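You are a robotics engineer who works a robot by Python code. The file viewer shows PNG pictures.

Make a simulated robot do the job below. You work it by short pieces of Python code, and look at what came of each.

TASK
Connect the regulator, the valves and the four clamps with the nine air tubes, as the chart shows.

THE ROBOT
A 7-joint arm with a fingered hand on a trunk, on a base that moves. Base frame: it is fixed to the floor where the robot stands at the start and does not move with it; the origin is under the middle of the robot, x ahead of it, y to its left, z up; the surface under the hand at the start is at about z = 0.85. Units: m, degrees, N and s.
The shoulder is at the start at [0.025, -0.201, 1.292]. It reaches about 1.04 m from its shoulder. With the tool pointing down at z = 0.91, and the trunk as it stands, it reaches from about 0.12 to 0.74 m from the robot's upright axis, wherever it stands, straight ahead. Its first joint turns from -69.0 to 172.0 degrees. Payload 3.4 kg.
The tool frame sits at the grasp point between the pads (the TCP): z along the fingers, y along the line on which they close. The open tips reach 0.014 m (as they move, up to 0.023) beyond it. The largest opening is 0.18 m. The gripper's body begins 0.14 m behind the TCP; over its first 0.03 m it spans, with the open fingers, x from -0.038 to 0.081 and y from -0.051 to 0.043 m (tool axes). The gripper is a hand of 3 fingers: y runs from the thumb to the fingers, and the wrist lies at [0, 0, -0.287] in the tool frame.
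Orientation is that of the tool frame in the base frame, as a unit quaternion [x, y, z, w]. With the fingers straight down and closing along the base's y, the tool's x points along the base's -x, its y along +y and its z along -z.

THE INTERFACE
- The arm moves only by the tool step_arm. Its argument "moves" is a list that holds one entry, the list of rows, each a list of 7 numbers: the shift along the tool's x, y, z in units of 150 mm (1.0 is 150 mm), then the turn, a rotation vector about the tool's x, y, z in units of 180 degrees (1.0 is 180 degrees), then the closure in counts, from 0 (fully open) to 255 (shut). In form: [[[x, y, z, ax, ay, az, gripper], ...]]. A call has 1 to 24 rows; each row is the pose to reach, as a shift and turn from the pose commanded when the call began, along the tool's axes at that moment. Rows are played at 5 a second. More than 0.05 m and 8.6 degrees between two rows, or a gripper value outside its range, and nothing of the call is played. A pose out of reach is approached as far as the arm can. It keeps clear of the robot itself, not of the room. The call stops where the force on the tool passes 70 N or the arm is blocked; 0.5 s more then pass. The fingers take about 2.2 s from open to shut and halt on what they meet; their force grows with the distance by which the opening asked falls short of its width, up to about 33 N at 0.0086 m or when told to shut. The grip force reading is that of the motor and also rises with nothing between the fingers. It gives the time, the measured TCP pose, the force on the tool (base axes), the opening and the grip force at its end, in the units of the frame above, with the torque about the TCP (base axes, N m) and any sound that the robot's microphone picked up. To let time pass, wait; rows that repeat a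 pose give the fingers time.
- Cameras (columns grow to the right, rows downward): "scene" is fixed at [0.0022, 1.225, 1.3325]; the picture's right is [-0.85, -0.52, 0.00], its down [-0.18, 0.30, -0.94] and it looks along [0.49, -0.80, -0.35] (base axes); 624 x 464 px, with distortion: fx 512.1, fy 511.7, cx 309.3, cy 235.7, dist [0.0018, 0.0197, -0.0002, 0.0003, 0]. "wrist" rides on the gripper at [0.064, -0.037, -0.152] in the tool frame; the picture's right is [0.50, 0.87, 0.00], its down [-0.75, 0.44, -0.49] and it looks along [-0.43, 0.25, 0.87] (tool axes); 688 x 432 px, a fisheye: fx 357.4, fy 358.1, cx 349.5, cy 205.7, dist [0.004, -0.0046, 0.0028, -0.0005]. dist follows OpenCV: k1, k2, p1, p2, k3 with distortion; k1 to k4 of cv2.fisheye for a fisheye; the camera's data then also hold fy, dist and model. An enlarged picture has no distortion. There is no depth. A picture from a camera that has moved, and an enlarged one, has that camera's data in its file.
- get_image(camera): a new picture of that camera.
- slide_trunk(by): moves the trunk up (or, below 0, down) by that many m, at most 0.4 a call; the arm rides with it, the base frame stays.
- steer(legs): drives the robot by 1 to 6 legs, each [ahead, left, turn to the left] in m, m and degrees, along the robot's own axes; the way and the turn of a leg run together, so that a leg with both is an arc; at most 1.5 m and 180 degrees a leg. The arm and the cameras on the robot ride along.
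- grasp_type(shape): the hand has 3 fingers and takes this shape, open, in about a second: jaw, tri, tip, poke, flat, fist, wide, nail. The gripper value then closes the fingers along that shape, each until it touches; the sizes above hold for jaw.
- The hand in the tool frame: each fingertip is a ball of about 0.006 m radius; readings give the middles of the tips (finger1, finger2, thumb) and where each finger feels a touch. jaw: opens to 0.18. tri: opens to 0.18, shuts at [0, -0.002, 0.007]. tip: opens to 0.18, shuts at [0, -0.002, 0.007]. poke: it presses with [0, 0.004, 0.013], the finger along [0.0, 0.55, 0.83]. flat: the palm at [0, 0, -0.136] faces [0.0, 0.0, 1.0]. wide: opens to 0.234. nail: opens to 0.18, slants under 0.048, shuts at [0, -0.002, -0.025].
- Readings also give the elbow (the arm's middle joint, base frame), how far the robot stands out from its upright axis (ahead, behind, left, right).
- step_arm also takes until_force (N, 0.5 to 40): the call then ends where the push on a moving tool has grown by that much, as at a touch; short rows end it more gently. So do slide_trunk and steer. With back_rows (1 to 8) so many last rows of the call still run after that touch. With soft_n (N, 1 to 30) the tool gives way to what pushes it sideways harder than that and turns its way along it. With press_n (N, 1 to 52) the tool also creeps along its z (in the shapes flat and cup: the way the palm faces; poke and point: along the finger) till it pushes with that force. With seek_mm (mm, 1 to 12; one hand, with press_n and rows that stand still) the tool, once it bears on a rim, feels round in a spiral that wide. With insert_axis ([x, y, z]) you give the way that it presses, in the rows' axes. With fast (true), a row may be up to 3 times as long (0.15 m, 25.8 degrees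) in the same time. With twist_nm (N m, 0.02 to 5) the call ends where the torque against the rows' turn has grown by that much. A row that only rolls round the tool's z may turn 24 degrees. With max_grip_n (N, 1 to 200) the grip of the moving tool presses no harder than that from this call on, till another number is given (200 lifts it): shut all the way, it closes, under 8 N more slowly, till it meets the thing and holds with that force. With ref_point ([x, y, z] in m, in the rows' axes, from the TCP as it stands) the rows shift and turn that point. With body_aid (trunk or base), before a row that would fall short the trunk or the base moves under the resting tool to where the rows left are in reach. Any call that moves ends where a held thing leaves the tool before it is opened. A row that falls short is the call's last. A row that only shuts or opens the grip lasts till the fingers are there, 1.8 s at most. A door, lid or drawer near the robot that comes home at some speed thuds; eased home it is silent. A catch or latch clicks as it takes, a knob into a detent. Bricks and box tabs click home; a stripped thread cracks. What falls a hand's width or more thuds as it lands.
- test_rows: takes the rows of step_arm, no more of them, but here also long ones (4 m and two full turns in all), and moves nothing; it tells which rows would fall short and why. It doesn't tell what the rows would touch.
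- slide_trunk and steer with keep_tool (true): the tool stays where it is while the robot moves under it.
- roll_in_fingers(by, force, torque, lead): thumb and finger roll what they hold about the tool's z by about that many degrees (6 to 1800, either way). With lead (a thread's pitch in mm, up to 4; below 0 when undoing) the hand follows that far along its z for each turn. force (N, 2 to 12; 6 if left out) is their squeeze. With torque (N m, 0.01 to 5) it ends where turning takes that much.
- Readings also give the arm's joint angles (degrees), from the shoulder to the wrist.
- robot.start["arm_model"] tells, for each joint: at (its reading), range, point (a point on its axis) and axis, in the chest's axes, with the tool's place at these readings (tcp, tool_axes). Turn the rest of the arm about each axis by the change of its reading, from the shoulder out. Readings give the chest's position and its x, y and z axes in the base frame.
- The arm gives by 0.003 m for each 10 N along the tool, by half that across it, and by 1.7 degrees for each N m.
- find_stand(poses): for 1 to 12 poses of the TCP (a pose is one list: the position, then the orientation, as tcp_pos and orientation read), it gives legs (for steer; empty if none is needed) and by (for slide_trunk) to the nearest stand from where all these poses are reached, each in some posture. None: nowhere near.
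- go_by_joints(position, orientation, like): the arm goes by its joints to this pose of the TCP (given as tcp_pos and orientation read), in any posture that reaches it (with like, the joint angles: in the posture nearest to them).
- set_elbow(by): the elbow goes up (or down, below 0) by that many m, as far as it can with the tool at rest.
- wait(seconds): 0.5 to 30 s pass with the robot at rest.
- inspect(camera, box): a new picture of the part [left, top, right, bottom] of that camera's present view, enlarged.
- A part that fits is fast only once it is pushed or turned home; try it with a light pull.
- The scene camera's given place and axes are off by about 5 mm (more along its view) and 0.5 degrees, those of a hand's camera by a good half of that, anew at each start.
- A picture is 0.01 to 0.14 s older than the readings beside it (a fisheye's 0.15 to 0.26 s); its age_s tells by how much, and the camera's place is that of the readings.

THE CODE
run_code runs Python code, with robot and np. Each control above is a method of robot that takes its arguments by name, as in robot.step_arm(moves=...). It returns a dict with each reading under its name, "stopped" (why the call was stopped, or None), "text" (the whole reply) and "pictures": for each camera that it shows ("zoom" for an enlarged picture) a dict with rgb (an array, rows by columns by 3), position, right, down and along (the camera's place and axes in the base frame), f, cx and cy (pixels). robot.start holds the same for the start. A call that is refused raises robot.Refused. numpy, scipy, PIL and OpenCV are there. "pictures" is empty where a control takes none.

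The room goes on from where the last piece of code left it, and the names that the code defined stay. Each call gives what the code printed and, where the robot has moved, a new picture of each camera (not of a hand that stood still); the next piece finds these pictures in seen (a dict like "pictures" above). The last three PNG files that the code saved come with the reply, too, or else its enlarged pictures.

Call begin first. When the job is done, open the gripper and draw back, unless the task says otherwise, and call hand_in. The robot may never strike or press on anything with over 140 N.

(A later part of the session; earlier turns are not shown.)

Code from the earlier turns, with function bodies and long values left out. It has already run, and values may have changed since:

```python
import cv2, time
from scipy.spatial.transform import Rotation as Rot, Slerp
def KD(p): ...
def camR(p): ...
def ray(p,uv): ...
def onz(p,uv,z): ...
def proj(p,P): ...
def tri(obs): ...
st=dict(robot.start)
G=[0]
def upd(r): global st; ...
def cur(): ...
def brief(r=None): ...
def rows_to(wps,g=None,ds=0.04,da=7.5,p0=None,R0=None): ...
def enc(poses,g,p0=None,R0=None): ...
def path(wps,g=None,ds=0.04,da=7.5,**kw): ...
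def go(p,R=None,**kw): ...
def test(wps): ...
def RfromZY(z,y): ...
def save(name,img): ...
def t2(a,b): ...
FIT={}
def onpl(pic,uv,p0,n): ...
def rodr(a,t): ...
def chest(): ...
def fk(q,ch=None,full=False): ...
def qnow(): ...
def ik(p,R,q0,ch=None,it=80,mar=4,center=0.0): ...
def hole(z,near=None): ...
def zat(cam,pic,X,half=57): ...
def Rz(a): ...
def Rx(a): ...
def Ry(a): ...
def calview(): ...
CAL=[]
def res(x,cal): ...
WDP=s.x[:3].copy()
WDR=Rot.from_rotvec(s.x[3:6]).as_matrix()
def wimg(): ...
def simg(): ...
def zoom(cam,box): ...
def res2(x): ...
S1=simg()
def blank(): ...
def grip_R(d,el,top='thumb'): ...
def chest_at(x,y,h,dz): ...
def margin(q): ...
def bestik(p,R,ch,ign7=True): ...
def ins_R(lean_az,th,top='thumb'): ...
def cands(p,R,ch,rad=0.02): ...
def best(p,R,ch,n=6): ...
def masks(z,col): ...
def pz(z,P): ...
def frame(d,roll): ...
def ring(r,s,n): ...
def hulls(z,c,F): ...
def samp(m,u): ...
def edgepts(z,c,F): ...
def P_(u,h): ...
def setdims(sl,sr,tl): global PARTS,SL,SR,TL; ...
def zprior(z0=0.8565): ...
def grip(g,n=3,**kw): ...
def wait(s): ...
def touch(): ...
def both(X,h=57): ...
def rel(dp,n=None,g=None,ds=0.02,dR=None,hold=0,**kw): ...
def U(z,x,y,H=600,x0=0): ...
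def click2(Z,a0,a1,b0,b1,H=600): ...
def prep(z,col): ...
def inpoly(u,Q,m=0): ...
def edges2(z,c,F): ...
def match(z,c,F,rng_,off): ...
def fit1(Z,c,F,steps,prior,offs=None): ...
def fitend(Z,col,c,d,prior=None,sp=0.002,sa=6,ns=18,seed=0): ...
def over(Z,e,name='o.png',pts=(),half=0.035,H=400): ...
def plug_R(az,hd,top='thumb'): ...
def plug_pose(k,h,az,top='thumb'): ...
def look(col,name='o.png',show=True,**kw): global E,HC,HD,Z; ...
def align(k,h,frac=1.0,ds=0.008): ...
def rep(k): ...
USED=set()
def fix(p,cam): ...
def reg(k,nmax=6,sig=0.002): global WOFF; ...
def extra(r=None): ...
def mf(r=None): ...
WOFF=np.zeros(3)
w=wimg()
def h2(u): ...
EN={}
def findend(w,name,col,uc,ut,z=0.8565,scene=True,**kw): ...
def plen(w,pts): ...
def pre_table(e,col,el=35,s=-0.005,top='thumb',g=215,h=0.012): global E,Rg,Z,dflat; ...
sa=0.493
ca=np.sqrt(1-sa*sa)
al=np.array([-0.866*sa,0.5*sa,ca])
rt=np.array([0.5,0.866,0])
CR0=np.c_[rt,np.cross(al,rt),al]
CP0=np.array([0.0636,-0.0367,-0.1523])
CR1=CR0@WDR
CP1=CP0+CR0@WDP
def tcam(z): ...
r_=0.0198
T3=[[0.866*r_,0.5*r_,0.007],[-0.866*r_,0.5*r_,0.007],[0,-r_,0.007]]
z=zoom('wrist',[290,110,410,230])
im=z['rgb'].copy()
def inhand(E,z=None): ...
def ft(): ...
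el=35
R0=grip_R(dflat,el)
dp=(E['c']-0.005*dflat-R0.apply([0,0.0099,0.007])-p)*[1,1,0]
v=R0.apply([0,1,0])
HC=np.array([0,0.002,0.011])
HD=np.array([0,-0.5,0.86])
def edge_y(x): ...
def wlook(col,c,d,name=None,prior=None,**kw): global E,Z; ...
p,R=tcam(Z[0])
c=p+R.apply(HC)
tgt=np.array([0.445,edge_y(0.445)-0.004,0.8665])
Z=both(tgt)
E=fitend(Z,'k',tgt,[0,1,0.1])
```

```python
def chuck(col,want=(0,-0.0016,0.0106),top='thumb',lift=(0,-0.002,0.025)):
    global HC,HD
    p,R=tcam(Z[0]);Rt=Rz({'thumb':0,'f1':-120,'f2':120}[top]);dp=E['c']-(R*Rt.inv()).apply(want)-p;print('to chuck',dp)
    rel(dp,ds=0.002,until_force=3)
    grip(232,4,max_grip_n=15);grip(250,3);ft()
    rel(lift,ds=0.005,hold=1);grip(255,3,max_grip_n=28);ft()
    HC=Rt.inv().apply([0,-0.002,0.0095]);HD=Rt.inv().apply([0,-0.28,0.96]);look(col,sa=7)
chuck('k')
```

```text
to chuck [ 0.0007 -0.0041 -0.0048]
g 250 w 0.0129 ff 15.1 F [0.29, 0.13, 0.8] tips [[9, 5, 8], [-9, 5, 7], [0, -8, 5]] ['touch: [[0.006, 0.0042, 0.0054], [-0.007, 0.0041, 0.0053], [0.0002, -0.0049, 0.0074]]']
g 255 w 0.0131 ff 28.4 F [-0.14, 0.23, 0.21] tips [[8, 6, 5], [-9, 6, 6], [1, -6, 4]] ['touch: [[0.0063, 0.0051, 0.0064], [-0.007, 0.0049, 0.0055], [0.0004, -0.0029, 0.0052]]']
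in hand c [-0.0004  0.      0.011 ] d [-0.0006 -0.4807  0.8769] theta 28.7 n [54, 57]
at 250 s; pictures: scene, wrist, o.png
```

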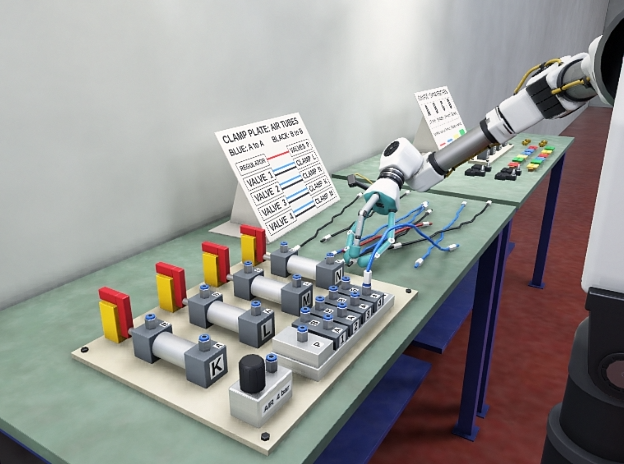

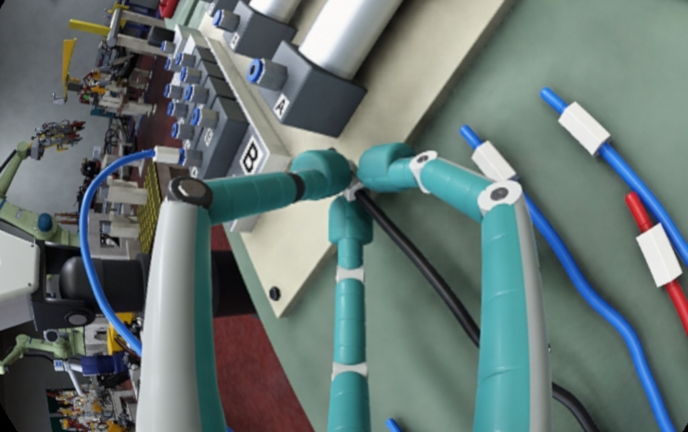

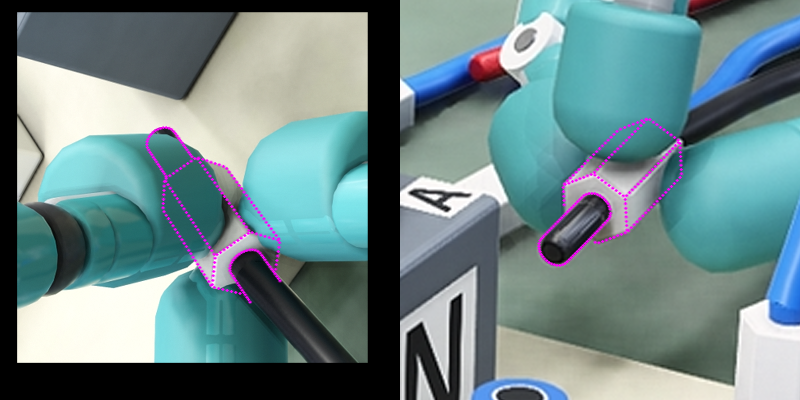

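```python
wps=[([0.44,0.335,0.94],grip_R([0,1,0],45)),([0.42,0.40,1.0],grip_R([0,1,0],80)),plug_pose('4B',0.03,90)]
print(test(wps)[:200]);path(wps,ds=0.015,da=4);wait(0.5);brief();ft()
reg('4B');look('k',sa=8);rep('4B')
```

```text
every row is in reach
fingertips at the last pose, as now bent (base frame): [[0.394, 0.471, 0.99], [0.377, 0.471, 0.99], [0.386, 0.483, 0.986]]
t 256.7 pos [0.3854, 0.4814, 0.9945] q [0.969, 0.0, -0.001, 0.246] F [0.0, -0.9, -0.8] T [0.07, 0.02, -0.03] w 0.0112 ff 28.1 stop None J [105.5, 23.0, -117.1, 104.4, -87.7, 94.5, -12.6]
g 255 w 0.0112 ff 28.1 F [-0.08, -0.14, -0.4] tips [[8, 6, 5], [-9, 6, 6], [0, -7, 5]] ['touch: [[0.0063, 0.0052, 0.006], [-0.0062, 0.0049, 0.0045], [-0.0001, -0.0041, 0.0063]]']
reg ['4B', '3B', '3A', '2B', '2A', 'NA'] WOFF [-1.3 -1.2  0.2] res [0.0, 0.0, 0.1, 0.1, 0.2, 0.4]
in hand c [-0.0003  0.      0.0124] d [-0.0185 -0.3699  0.9289] theta 21.7 n [39, 68]
tip-hole mm [-0.  -4.6 31.5] tilt [-1.1 -6.8] offs [ 0.  0. -0.  0.]
at 257 s; pictures: scene, wrist, o.png
```

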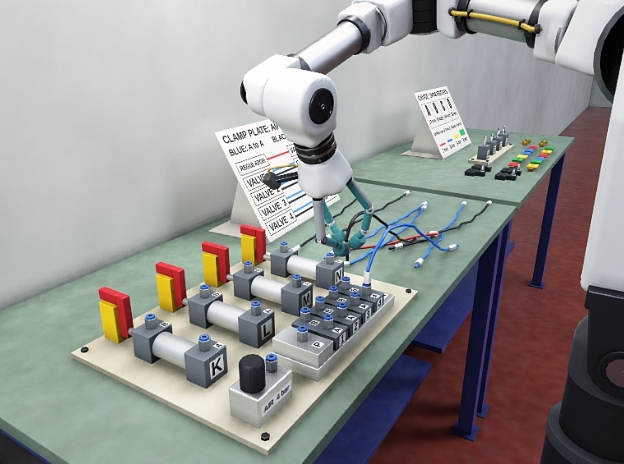

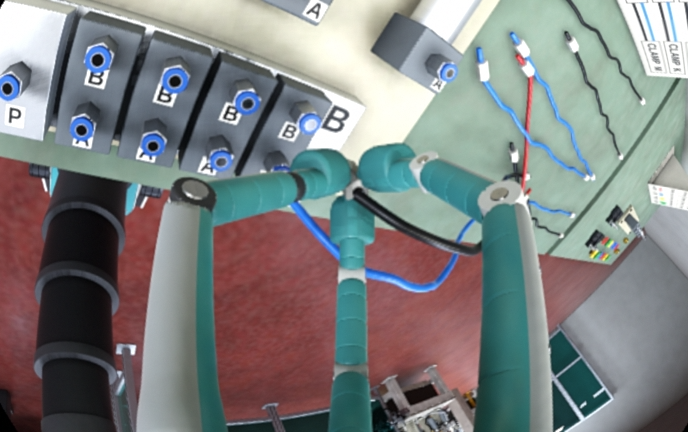

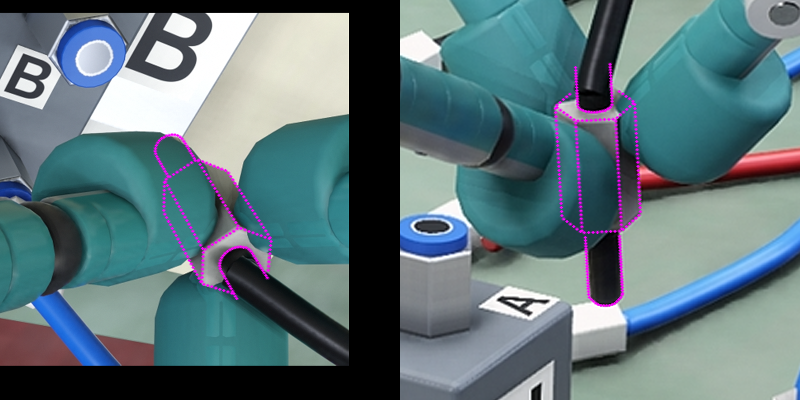

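```python
def align(k,h,frac=1.0,ds=0.008):
    p,R=tcam(Z[0]);v=E['d'];ax=np.cross(v,[0,0,-1.]);s=np.linalg.norm(ax);dR=Rot.from_rotvec(frac*ax/max(s,1e-9)*np.arctan2(s,-v[2]))
    o=E['tip']-p;dp=FIT[k]+[0,0,h]-dR.apply(o)-p
    return rel(dp,dR=dR,ds=ds,hold=2)
def look(col,name='o.png',show=True,pts=(),**kw):
    global Z,E,HC,HD
    w=wimg();p,R=tcam(w);c=p+R.apply(HC);d=R.apply(HD);X=c+0.01*d;Z=[zat('wrist',w,X),zat('scene',S1,X,52)];E=fitend(Z,col,c,d,**kw);HC,HD=inhand(E)
    if show:over(Z,E,name,pts=pts)
    return E
def fine(k,col):
    align(k,0.010);reg(k);look(col,show=False,sp=0.001,sa=3,ns=9);rep(k)
    for i in range(3):
        align(k,0.0035);reg(k);look(col,'o1.png',pts=[FIT[k]],sp=0.001,sa=3,ns=9);rep(k)
        if np.linalg.norm((E['tip']-FIT[k])[:2])<0.0006 and np.linalg.norm(E['d'][:2])<0.035: return True
    return False
def push(k,col):
    h=(E['tip']-FIT[k])[2];grip(255,1,max_grip_n=33);snap=False
    rel([0,0,-h-0.003],n=3,hold=2);print('mouth',mf())
    if mf()[2]>4: print('RIM?');return False
    tot=0.003
    for i in range(14):
        r=rel([0,0,-0.002],n=1,hold=2);tot+=0.002;print(round(tot*1000),mf(),extra(),end=' | ')
        if r['stopped']:return False
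        if 'snap' in r['text']: snap=True;rel([0,0,-0.002],n=1,hold=2);print('after',mf());break
        if mf()[2]>17:break
    look(col,'o2.png',pts=[FIT[k]],sp=0.001,sa=3,ns=9);rep(k);ft();return snap
def tug(k,col):
    f=mf()[2];rel([0,0,f*0.00038],n=2,hold=2)
    for i in range(8):
        rel([0,0,0.001],n=1,hold=2)
        if mf()[2]<-3.5:break
    print('pull',mf(),extra());look(col,show=False,sp=0.001,sa=3,ns=6);rep(k);ok=mf()[2]<-3.5 and (E['tip']-FIT[k])[2]<-0.013
    rel([0,0,mf()[2]*0.00045],n=1,hold=1);return ok
ok=fine('4B','k');print(ok)
if ok: ok=push('4B','k');print('snap',ok)
if ok: print('holds',tug('4B','k'))
```

```text
reg ['3B', '2B', '2A', 'NA'] WOFF [-0.5 -1.7  0.9] res [0.1, 0.2, 0.2, 0.2]
in hand c [-0.0002  0.      0.0123] d [-0.0162 -0.2764  0.9609] theta 16.1 n [42, 58]
tip-hole mm [-0.1 -2.9  9.3] tilt [ 0.  -5.8] offs [ 0.   0.1 -0.1  0.1]
reg ['3B', '2B', '2A', 'NA'] WOFF [-0.3 -1.2  0.2] res [0.1, 0.2, 0.2, 0.4]
in hand c [-0.0003  0.      0.0126] d [-0.0232 -0.219   0.9755] theta 12.7 n [44, 59]
tip-hole mm [ 0.7 -1.8  4.1] tilt [-0.2 -3.5] offs [ 0.   0.1 -0.   0.1]
reg ['3B', '2B', '2A', 'NA'] WOFF [ 0.3 -1.9  0.8] res [0.1, 0.3, 0.2, 0.3]
in hand c [-0.0004 -0.0001  0.0122] d [-0.0062 -0.1671  0.9859] theta 9.6 n [41, 45]
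tip-hole mm [-0.5 -1.5  3.3] tilt [ 0.7 -3.1] offs [-0.  -0.1  0.1 -0. ]
reg ['3B', '2B', '2A', 'NA'] WOFF [ 0.9 -2.6 -0.3] res [0.0, 0.1, 0.3, 0.2]
in hand c [-0.0003  0.      0.0125] d [-0.0114 -0.1372  0.9905] theta 7.9 n [48, 44]
tip-hole mm [ 0.9 -0.9  3.6] tilt [-0.3 -1.8] offs [-0.  -0.   0.1 -0. ]
False
at 266 s; pictures: scene, wrist, o1.png
```

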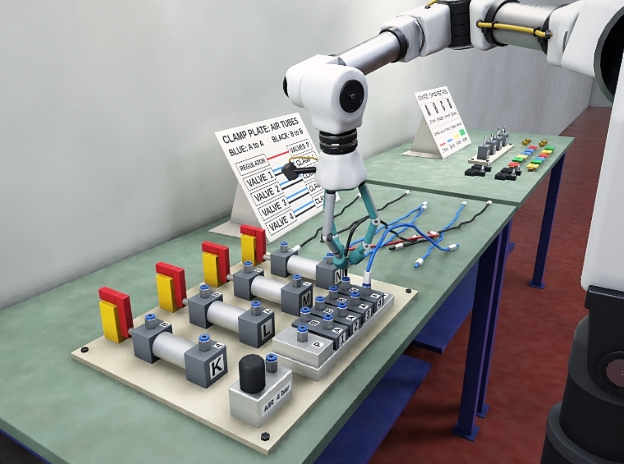

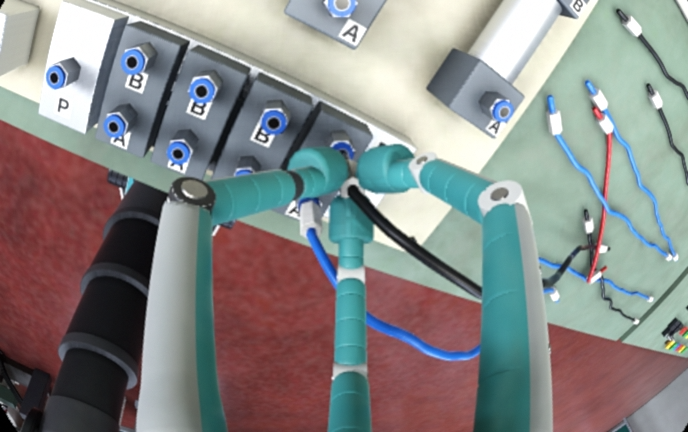

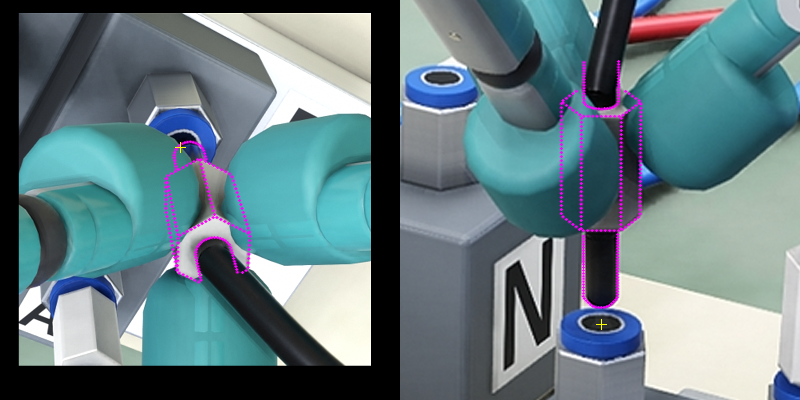

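```python
def fine(k,col,first=True,n=5):
    if first: align(k,0.010);reg(k);look(col,show=False,sp=0.001,sa=3,ns=9);rep(k)
    for i in range(n):
        align(k,0.0035);reg(k);look(col,'o1.png',pts=[FIT[k]],sp=0.001,sa=3,ns=9);rep(k)
        if np.linalg.norm((E['tip']-FIT[k])[:2])<0.0007 and np.linalg.norm(E['d'][:2])<0.035: return True
    return False
wait(2);look('k',show=False,sp=0.001,sa=3,ns=9)
ok=fine('4B','k',False);print(ok)
if ok: ok=push('4B','k');print('snap',ok)
if ok: print('holds',tug('4B','k'))
```

```text
in hand c [-0.0002 -0.0001  0.0124] d [-0.0183 -0.1226  0.9923] theta 7.1 n [47, 45]
reg ['3B', '2B', '2A', 'NA', '1A'] WOFF [ 0.1 -2.   0.1] res [0.3, 0.2, 0.3, 0.2, 0.2]
in hand c [-0.0001 -0.0004  0.0122] d [-0.0167 -0.1076  0.9941] theta 6.3 n [43, 41]
tip-hole mm [0.  0.  2.7] tilt [ 0.3 -0.9] offs [ 0.   0.1 -0.   0. ]
True
mouth [0.59, 0.49, 0.08]
5 [0.47, -0.32, 1.94] [] | 7 [0.41, -0.39, 2.78] [] | 9 [0.62, 0.16, 2.54] [] | 11 [0.33, -0.51, 3.97] [] | 13 [0.6, -0.37, 6.99] [] | 15 [-0.53, -0.63, 8.82] [] | 17 [0.55, -0.9, 8.09] ['heard: snap'] | after [-0.27, -0.32, 7.96]
in hand c [0.0006 0.     0.0093] d [-0.0195 -0.139   0.9901] theta 8.1 n [46, 11]
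tip-hole mm [ -0.   -0.2 -11.6] tilt [0.1 0.8] offs [ 0.   0.1 -0.1  0.1]
g 255 w 0.0141 ff 33.2 F [-0.27, -0.32, 7.96] tips [[7, 6, 5], [-8, 7, 5], [0, -7, 5]] ['touch: [[0.005, 0.0043, 0.0049], [-0.0055, 0.0051, 0.0051], [-0.0005, -0.0046, 0.0052]]']
snap True
pull [0.11, -0.38, -4.74] []
in hand c [-0.0003  0.0006  0.0115] d [-0.0068 -0.1351  0.9908] theta 7.8 n [41, 20]
tip-hole mm [  1.   -0.3 -14.9] tilt [0.8 0.6] offs [-0.1 -0.4  0.4 -0.2]
holds True
at 281 s; pictures: scene, wrist, o1.png, o2.png
```

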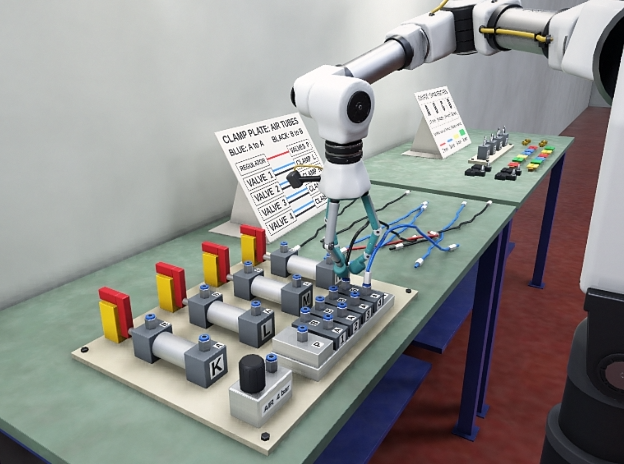

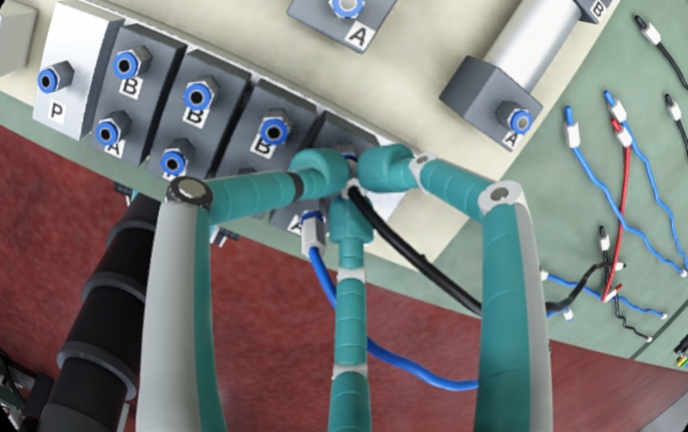

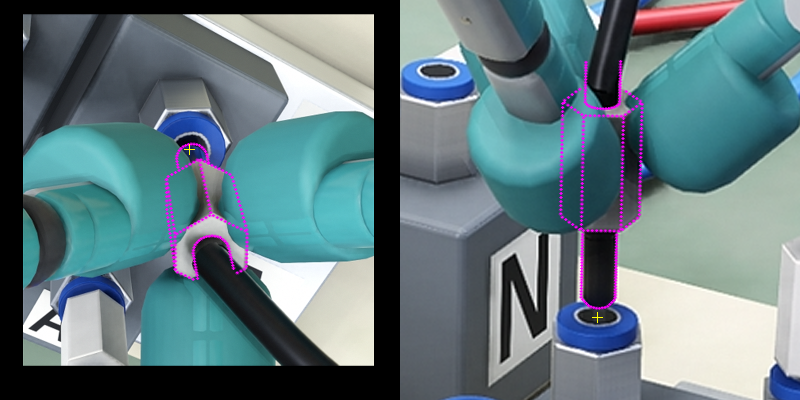

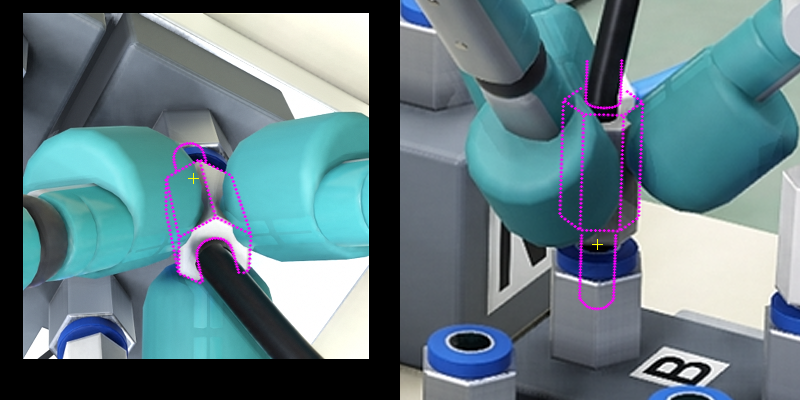

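```python
def home():
    for i in range(8):
        if mf()[2]>11.5:break
        rel([0,0,-0.0015 if mf()[2]>5 else -0.003],n=1,hold=2)
    print('home',mf())
def release(k,az,up=0.12,back=0.05):
    global WOFF
    rel([0,0,mf()[2]*0.00038],n=2,hold=1);USED.add(k);e=np.array([np.cos(np.radians(az)),np.sin(np.radians(az)),0])
    grip(210,4);rel(e*0.004+[0,0,0.04],ds=0.01);rel(e*back+[0,0,up-0.04],ds=0.02);WOFF=np.zeros(3)
home();release('4B',90)
z=zoom('scene',[300,170,500,330]);save('a.png',z['rgb'])
```

```text
home [0.08, -0.2, 12.13]
at 289 s; pictures: scene, wrist, a.png
```

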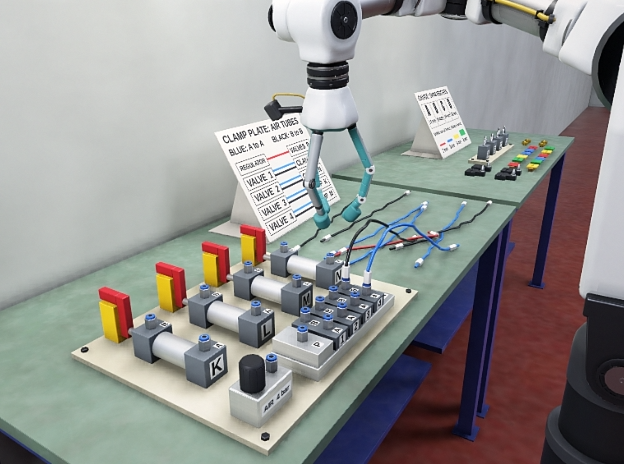

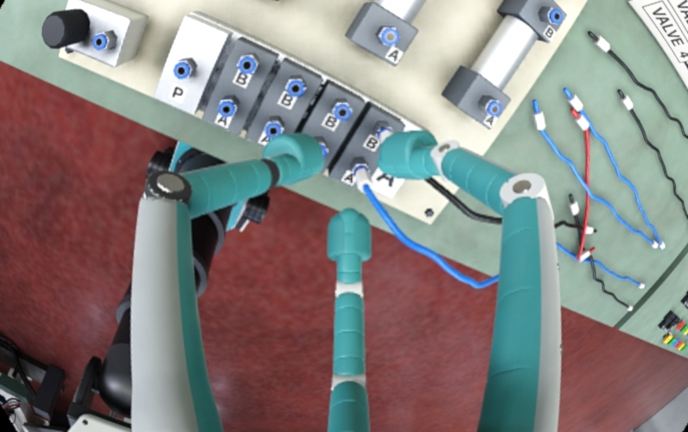

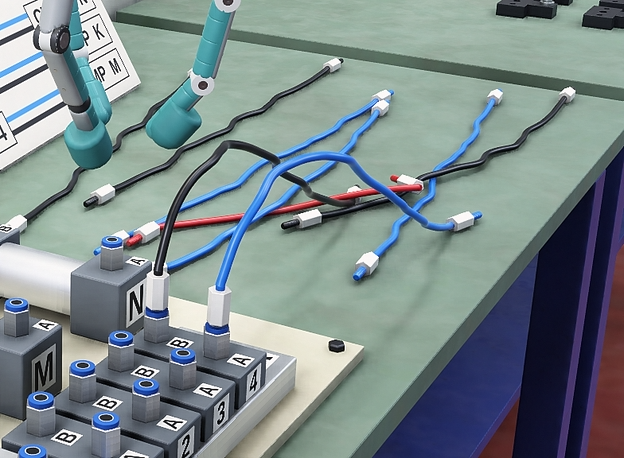

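```python
def topview(x,y,z=1.05,name='a.png',via=1.14):
    global w
    p,R=cur();Rv=RfromZY([0.3,0.15,-1],[0,-1,0])
    path([([p[0],p[1],max(p[2],via)],R),([x,y,via],Rv),([x,y,z],Rv)],g=0);wait(0.8)
    w=wimg();save(name,cv2.resize(w['rgb'],None,fx=2,fy=2,interpolation=cv2.INTER_CUBIC))
topview(0.47,0.08,1.03)
z=zat('wrist',w,[0.39,-0.03,0.856],80);z2_=zat('scene',S1,[0.39,-0.03,0.856],52);over([z,z2_],None,H=500)
```

```text
at 294 s; pictures: scene, wrist, a.png, o.png
```

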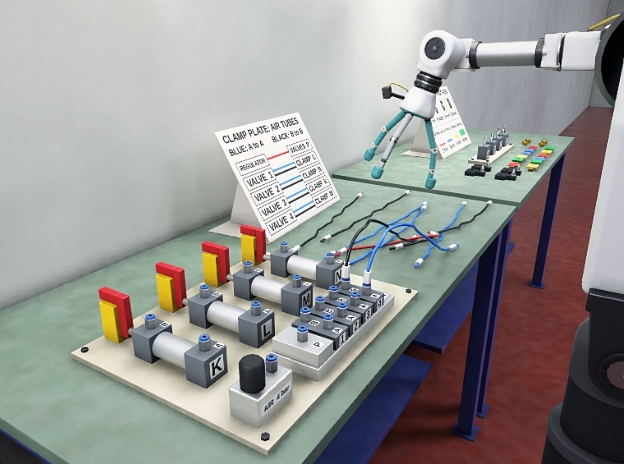

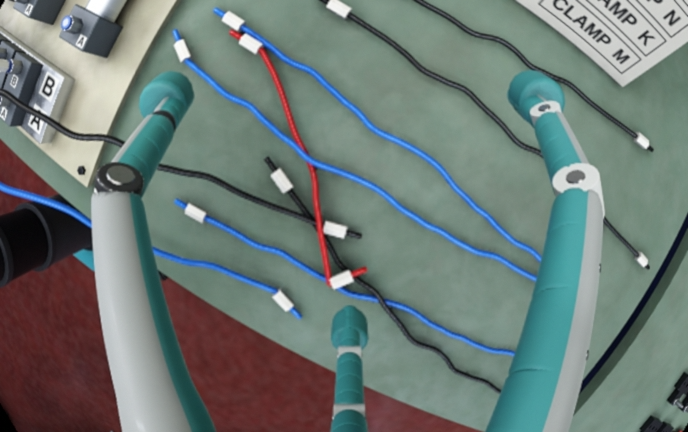

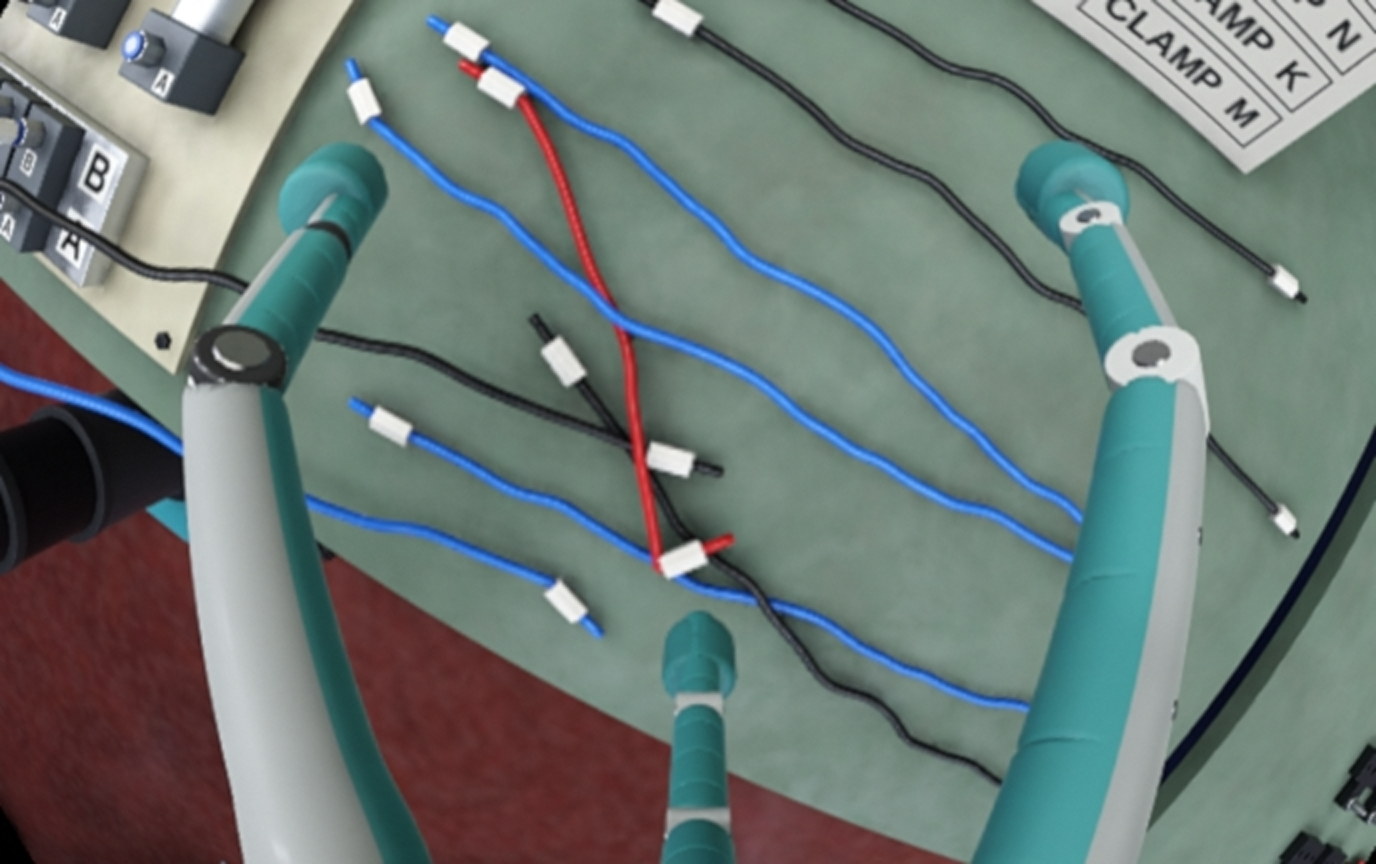

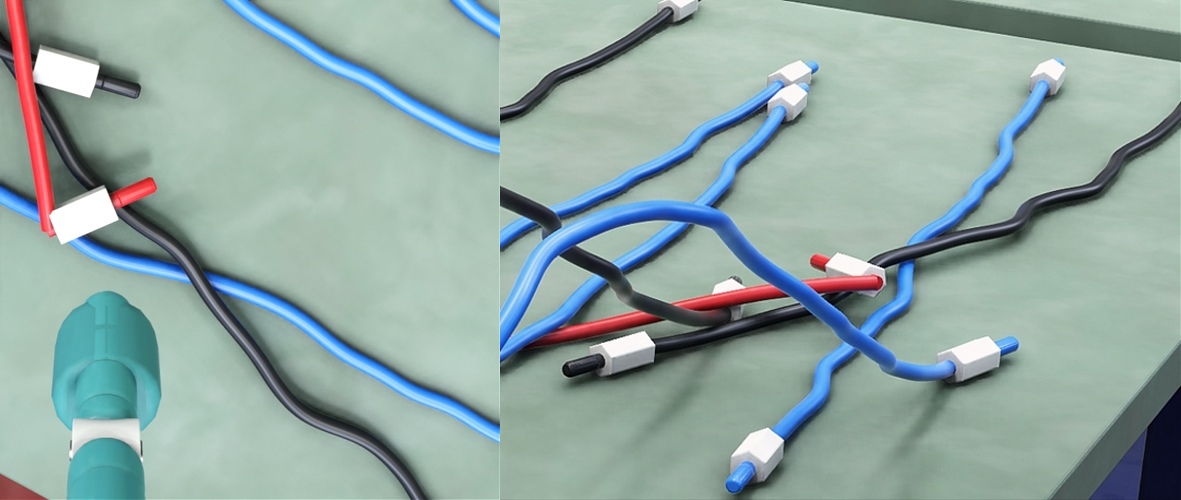

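```python
im=findend(w,'t4A','b',h2((566,601)),h2((601,634)))
def xR(d,side=1):
    d=np.array([d[0],d[1],0.]);d/=np.linalg.norm(d);x=d*side;z=np.array([0,0,-1.]);return RfromZY(z,np.cross(z,x))
e=EN['t4A']
for sd in(1,-1):
    R=xR(e['d'],sd);print(sd,'thumb',R.apply([0,-1,0]),'cam',R.apply(CP0),test([(e['c']+[0,0,0.1],R),(e['c']+[0,0,0.007],R),([0.19,0.2,0.9],R),([0.17,0.3,0.72],R)])[:250])
brief()
```

```text
t4A [0.3118 0.0641 0.8574] [-0.3431 -0.9393  0.0027] [124, 79] [ 0.1 -0.3  0.3 -0.1]
1 thumb [ 0.9393 -0.3431  0.    ] cam [ 0.0127 -0.0723  0.1523] every row is in reach
fingertips at the last pose, as now bent (base frame): [[0.096, 0.237, 0.711], [0.153, 0.395, 0.71], [0.26, 0.266, 0.711]]
-1 thumb [-0.9393  0.3431  0.    ] cam [-0.0127  0.0723  0.1523] every row is in reach
fingertips at the last pose, as now bent (base frame): [[0.244, 0.362, 0.71], [0.186, 0.204, 0.711], [0.08, 0.332, 0.711]]
t 294.5 pos [0.4707, 0.0787, 1.029] q [0.987, 0.011, 0.145, -0.075] F [0.4, 0.2, -0.2] T [-0.01, 0.01, 0.01] w 0.1801 ff 0.2 stop None J [102.1, 87.7, -104.0, 83.3, -79.3, 71.7, -97.5]
at 294 s; pictures: scene, wrist, tmp.png
```

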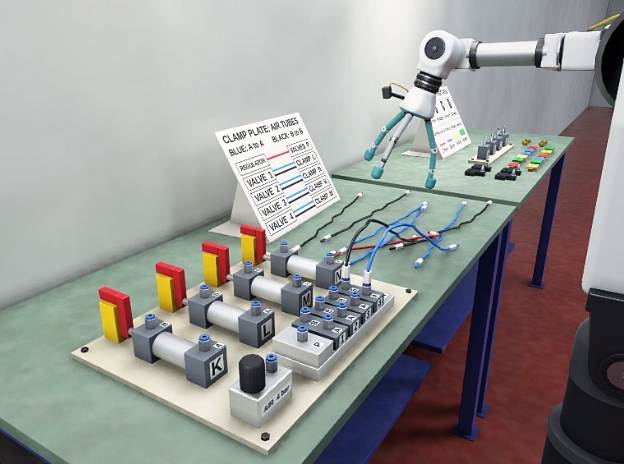

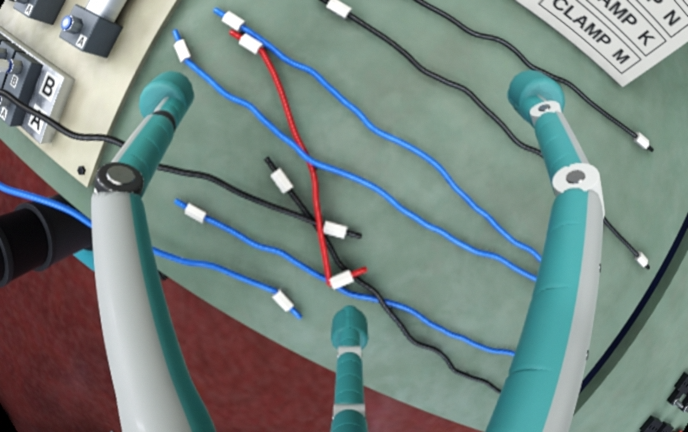

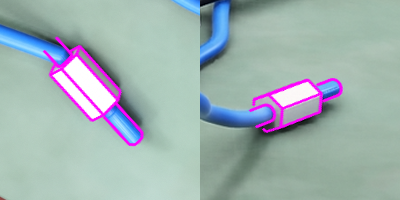

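```python
def xpick(e,col,side=1,g=216,via=None,name='o1.png',f=8):
    R=xR(e['d'],side);c=e['c'].copy()
    path([([c[0],c[1],via or cur()[0][2]],R),([c[0],c[1],c[2]+0.05],R)],g=g);go(c+[0,0,0.028],R,ds=0.02);wait(0.4)
    wlook(col,e['c'],e['d'],name,prior=lambda c_,d:np.array([(c_[2]-e['c'][2])*3,(d[2]-e['d'][2])*0.002]));p,R=tcam(Z[0]);inhand(E)
    dp=(E['c']-R.apply([0,-0.003,0])-p)*[1,1,0];dR=xR(E['d'],side)*R.inv();print('corr',dp,np.degrees(dR.as_rotvec()))
    rel(dp+[0,0,-0.006],dR=dR);rel([0,0,-0.02],ds=0.0015,until_force=2);rel([0,0,0.0004],n=1)
    grip(250,5,max_grip_n=f);ft();rel([0,0,0.03],ds=0.006,hold=1);ft()
xpick(e,'b')
p,R=cur();HC=np.array([0,-0.003,0.007]);HD=np.array([1.,0,0]);look('b')
```

```text
Traceback (most recent call last):
  File "code57", line 9, in <module>
    xpick(e,'b')
    ~~~~~^^^^^^^
  File "code57", line 4, in xpick
    path([([c[0],c[1],via or cur()[0][2]],R),([c[0],c[1],c[2]+0.05],R)],g=g);go(c+[0,0,0.028],R,ds=0.02);wait(0.4)
                                                                                                         ~~~~^^^^^
  File "code23", line 7, in wait
    def wait(s): return upd(robot.wait(seconds=s))
                            ~~~~~~~~~~^^^^^^^^^^^
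Refused: 0.4 is not a number from 0.5 to 30
at 300 s; pictures: scene, wrist
```

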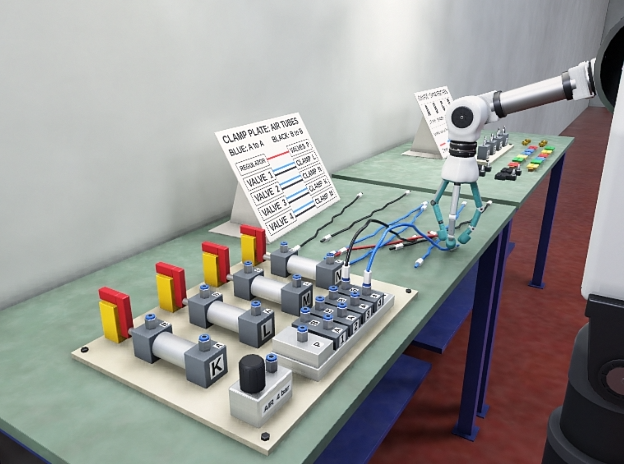

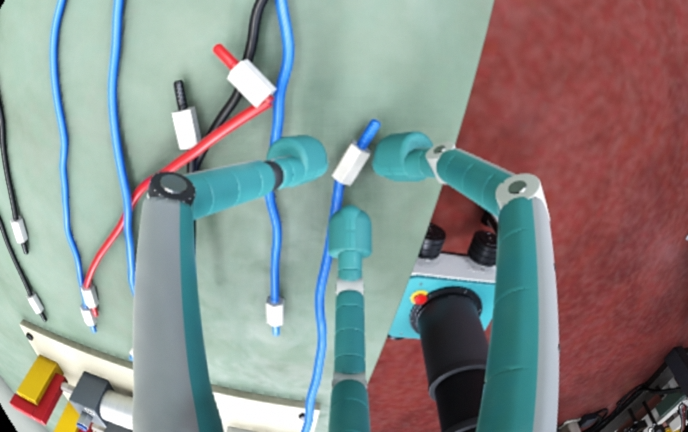

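```python
def wait(s): return upd(robot.wait(seconds=max(s,0.5)))
def xpick(e,col,side=1,g=216,via=None,name='o1.png',f=8,skip=False):
    R=xR(e['d'],side);c=e['c'].copy()
    if not skip: path([([c[0],c[1],via or cur()[0][2]],R),([c[0],c[1],c[2]+0.05],R)],g=g);go(c+[0,0,0.028],R,ds=0.02)
    wait(0.5)
    wlook(col,e['c'],e['d'],name,prior=lambda c_,d:np.array([(c_[2]-e['c'][2])*3,(d[2]-e['d'][2])*0.002]));p,R=tcam(Z[0]);inhand(E)
    dp=(E['c']-R.apply([0,-0.003,0])-p)*[1,1,0];dR=xR(E['d'],side)*R.inv();print('corr',dp,np.degrees(dR.as_rotvec()))
    rel(dp+[0,0,-0.006],dR=dR);rel([0,0,-0.02],ds=0.0015,until_force=2);rel([0,0,0.0004],n=1)
    grip(250,5,max_grip_n=f);ft();rel([0,0,0.03],ds=0.006,hold=1);ft()
xpick(e,'b',skip=True)
HC=np.array([0,-0.003,0.007]);HD=np.array([1.,0,0]);look('b')
```

```text
in hand c [ 0.0025 -0.0011  0.0262] d [ 0.9999 -0.0058  0.0133] theta 89.2 n [167]
corr [-0.0024 -0.0018 -0.    ] [0.2307 0.4088 0.339 ]
STOP stopped in row 12: the force on the tool changed by as much as was asked; the commanded po
g 250 w 0.018 ff 8.2 F [-0.24, -0.44, 1.28] tips [[9, 6, 5], [-6, 5, 5], [0, -13, 6]] ['touch: [[0.0073, 0.0031, 0.0074], [-0.0057, 0.0023, 0.0073], [-0.0002, -0.0084, 0.0076]]']
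g 250 w 0.0165 ff 7.9 F [0.7, 0.3, -1.1] tips [[7, 6, 5], [-10, 3, 6], [0, -13, 6]] ['touch: [[0.008, 0.0011, 0.0101], [-0.0089, 0.0009, 0.0106], [-0.001, -0.0097, 0.0077]]']
in hand c [-0.0038 -0.0054  0.0089] d [ 0.9773  0.2081 -0.0406] theta 92.3 n [69, 3]
at 308 s; pictures: scene, wrist, o1.png, o.png
```

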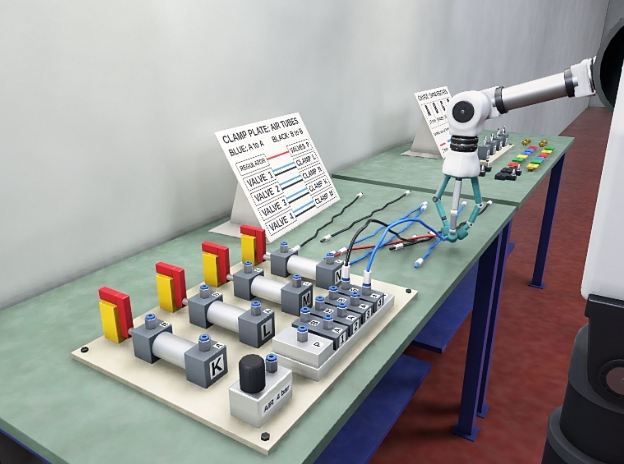

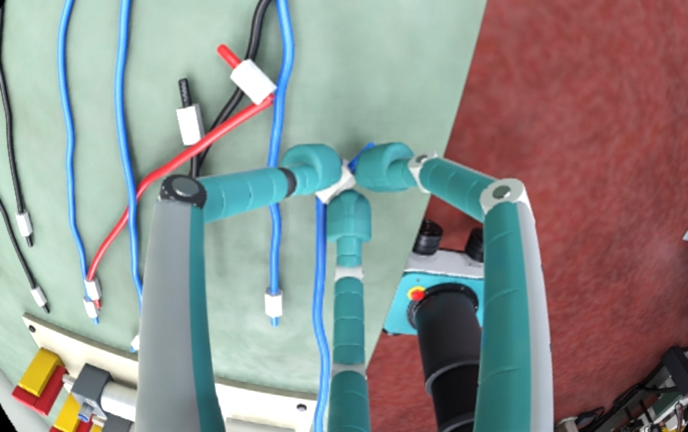

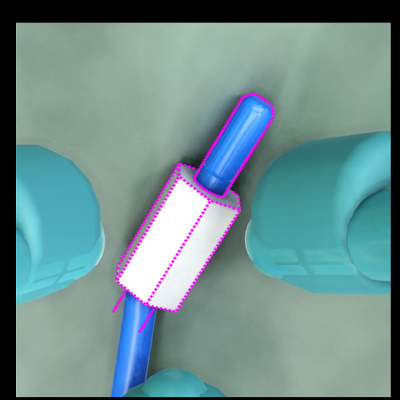

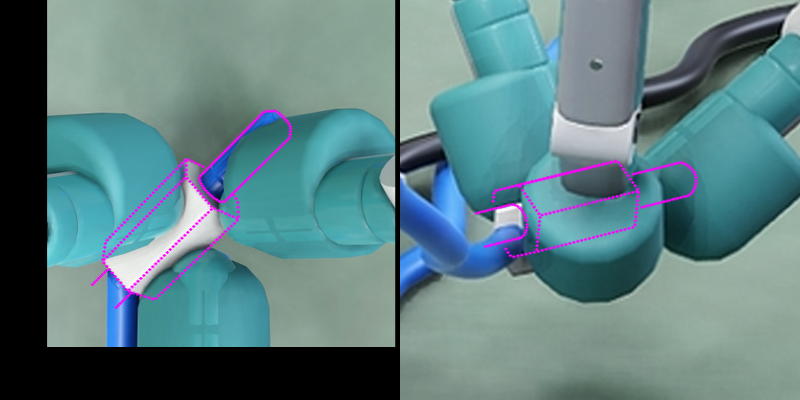

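```python
R=cur()[1]
wps=[([0.24,0.12,0.90],R),([0.16,0.22,0.89],R),([0.14,0.30,0.74],R)];print(test(wps)[:100])
r=path(wps,ds=0.02);ft();brief()
s_=simg();save('a.png',s_['rgb'])
grip(190,4);wait(1.5);rel([-0.02,-0.08,0.02]);wait(1.0)
```

```text
every row is in reach
fingertips at the last pose, as now bent (base frame): [[0.133, 0.292, 0.734],
g 250 w 0.0172 ff 8.2 F [1.0, 0.8, -0.3] tips [[7, 6, 5], [-9, 3, 4], [0, -13, 6]] ['touch: [[0.0083, 0.0008, 0.0113], [-0.0104, 0.0013, 0.0107], [-0.0009, -0.0089, 0.0082]]']
t 313.3 pos [0.1398, 0.2988, 0.7392] q [-0.575, 0.818, 0.005, -0.002] F [1.0, 0.8, -0.3] T [0.04, -0.03, -0.05] w 0.0172 ff 8.2 stop None J [65.3, 83.1, -117.9, 128.4, -131.4, 53.7, 80.1]
at 319 s; pictures: scene, wrist, a.png
```

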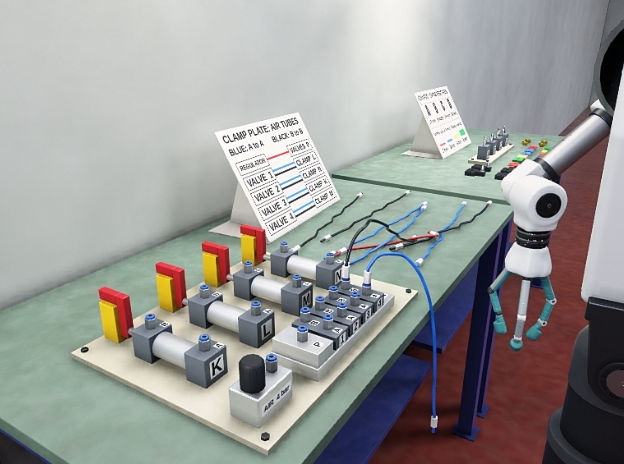

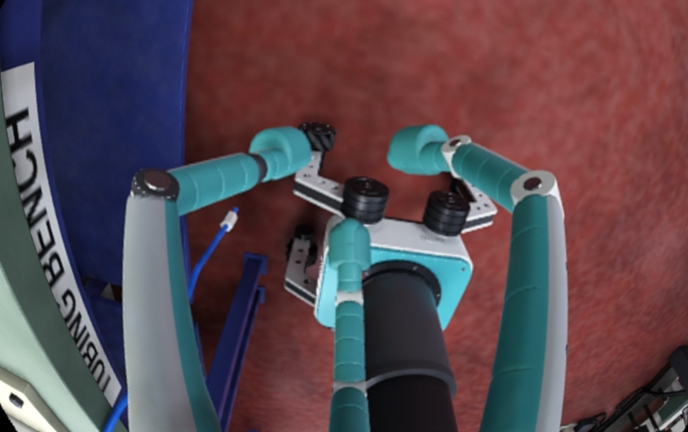

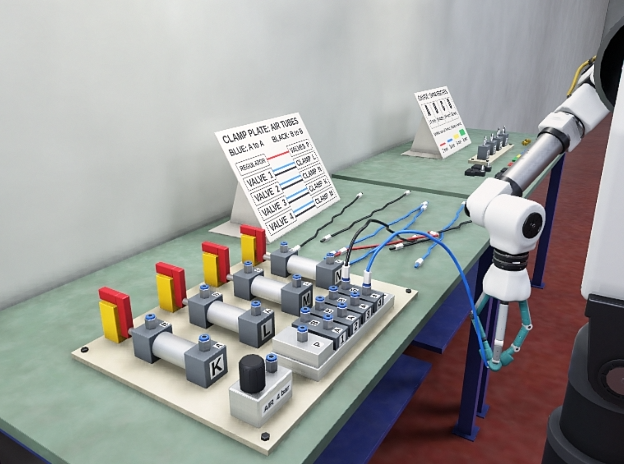

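```python
ims=[]
for i in range(5):
    z=zoom('scene',[385,380,489,458]);ims.append(cv2.resize(z['rgb'],(312,232)));wait(0.5)
w=wimg();X,e_=tri([(w,(229,221)),(S1,(434,423))]);print(X,e_)
Z=both(X);E=fitend(Z,'b',X,[0,0,-1],sp=0.004);print(E['c'],E['d'],E['n']);over(Z,E)
save('a.png',np.hstack(ims));print(st['text'])
```

```text
[0.2317 0.3649 0.5889] [np.float64(0.0007795315902063181), np.float64(0.0007795315902062359)]
[0.2317 0.3635 0.5916] [-0.0147  0.0056 -0.9999] [121, 131]
time: 321.8
tcp_pos: [0.1196, 0.217, 0.7591]
orientation: [-0.574, 0.819, 0.001, -0.002]
force: [0.6, 0.8, 0.4]
mean force: [-0.16, -0.09, -0.42]
torque: [0.0, -0.02, -0.02]
gripper_width: 0.0453
finger_force: 0.0
shape: tri
fingertips: [[0.0255, 0.0133, 0.0074], [-0.0249, 0.0135, 0.0069], [-0.0005, -0.0294, 0.0071]]
joint angles: [66.9, 99.6, -117.5, 125.6, -122.4, 48.3, 57.6]
elbow: [-0.0543, 0.039, 1.3012]
trunk travel left (down, up): [-0.408, 0.134]
robot x, y, heading: [-0.04, 0.6245, -0.1]
stands out: [0.279, 0.281, 0.254, 0.666]
chest position: [-0.0361, 0.6152, 1.299]
chest axes: [[0.9999, -0.0001, -0.0138], [0.0002, 1.0, 0.006], [0.0138, -0.006, 0.9999]]
at 322 s; pictures: scene, wrist, o.png, a.png
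```

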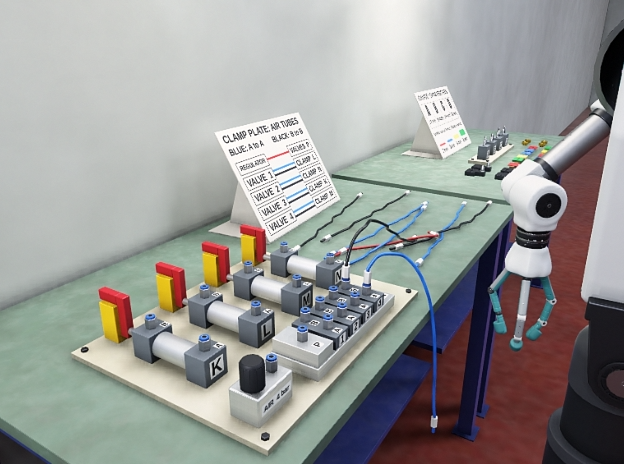

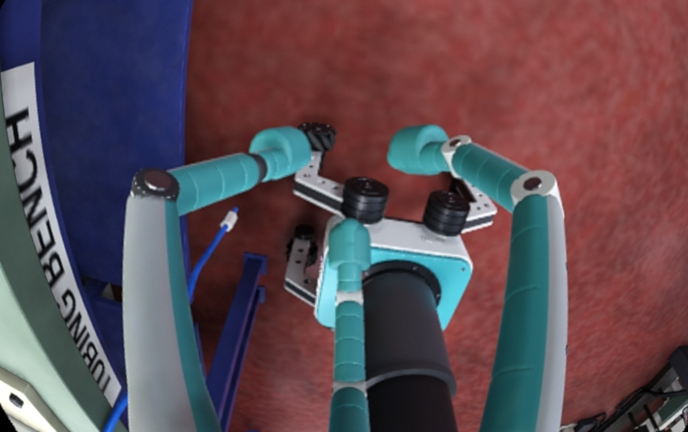

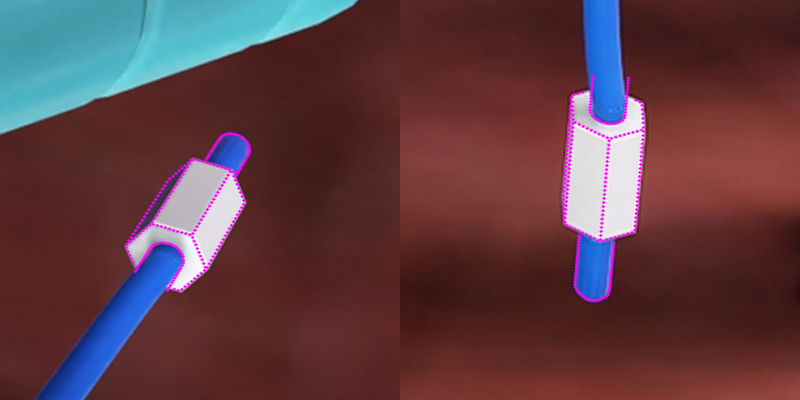

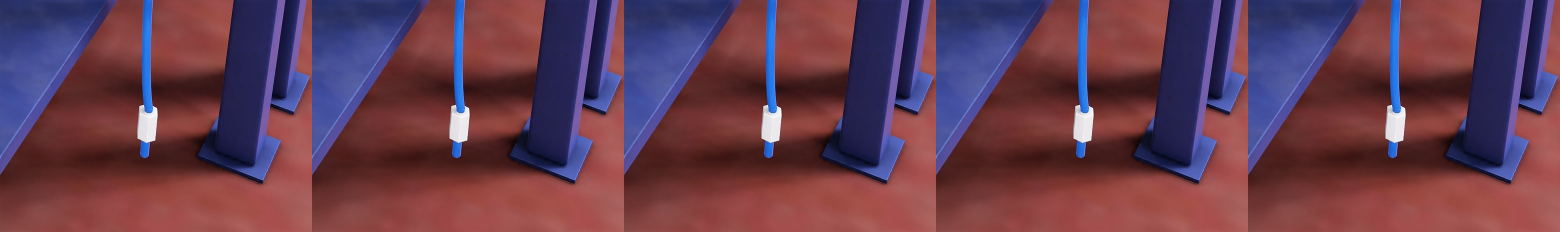

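```python
R=cur()[1];path([([0.15,0.15,0.95],R),([0.28,0.1,1.08],R)]);topview(0.50,0.14,1.03,via=1.08);brief()
```

```text
t 331.1 pos [0.5001, 0.1408, 1.0291] q [0.987, 0.013, 0.145, -0.07] F [-0.7, 0.2, 0.4] T [-0.03, 0.0, 0.01] w 0.18 ff 0.0 stop None J [71.0, 82.0, -67.3, 87.4, -86.3, 75.8, -87.4]
at 331 s; pictures: scene, wrist, a.png
```

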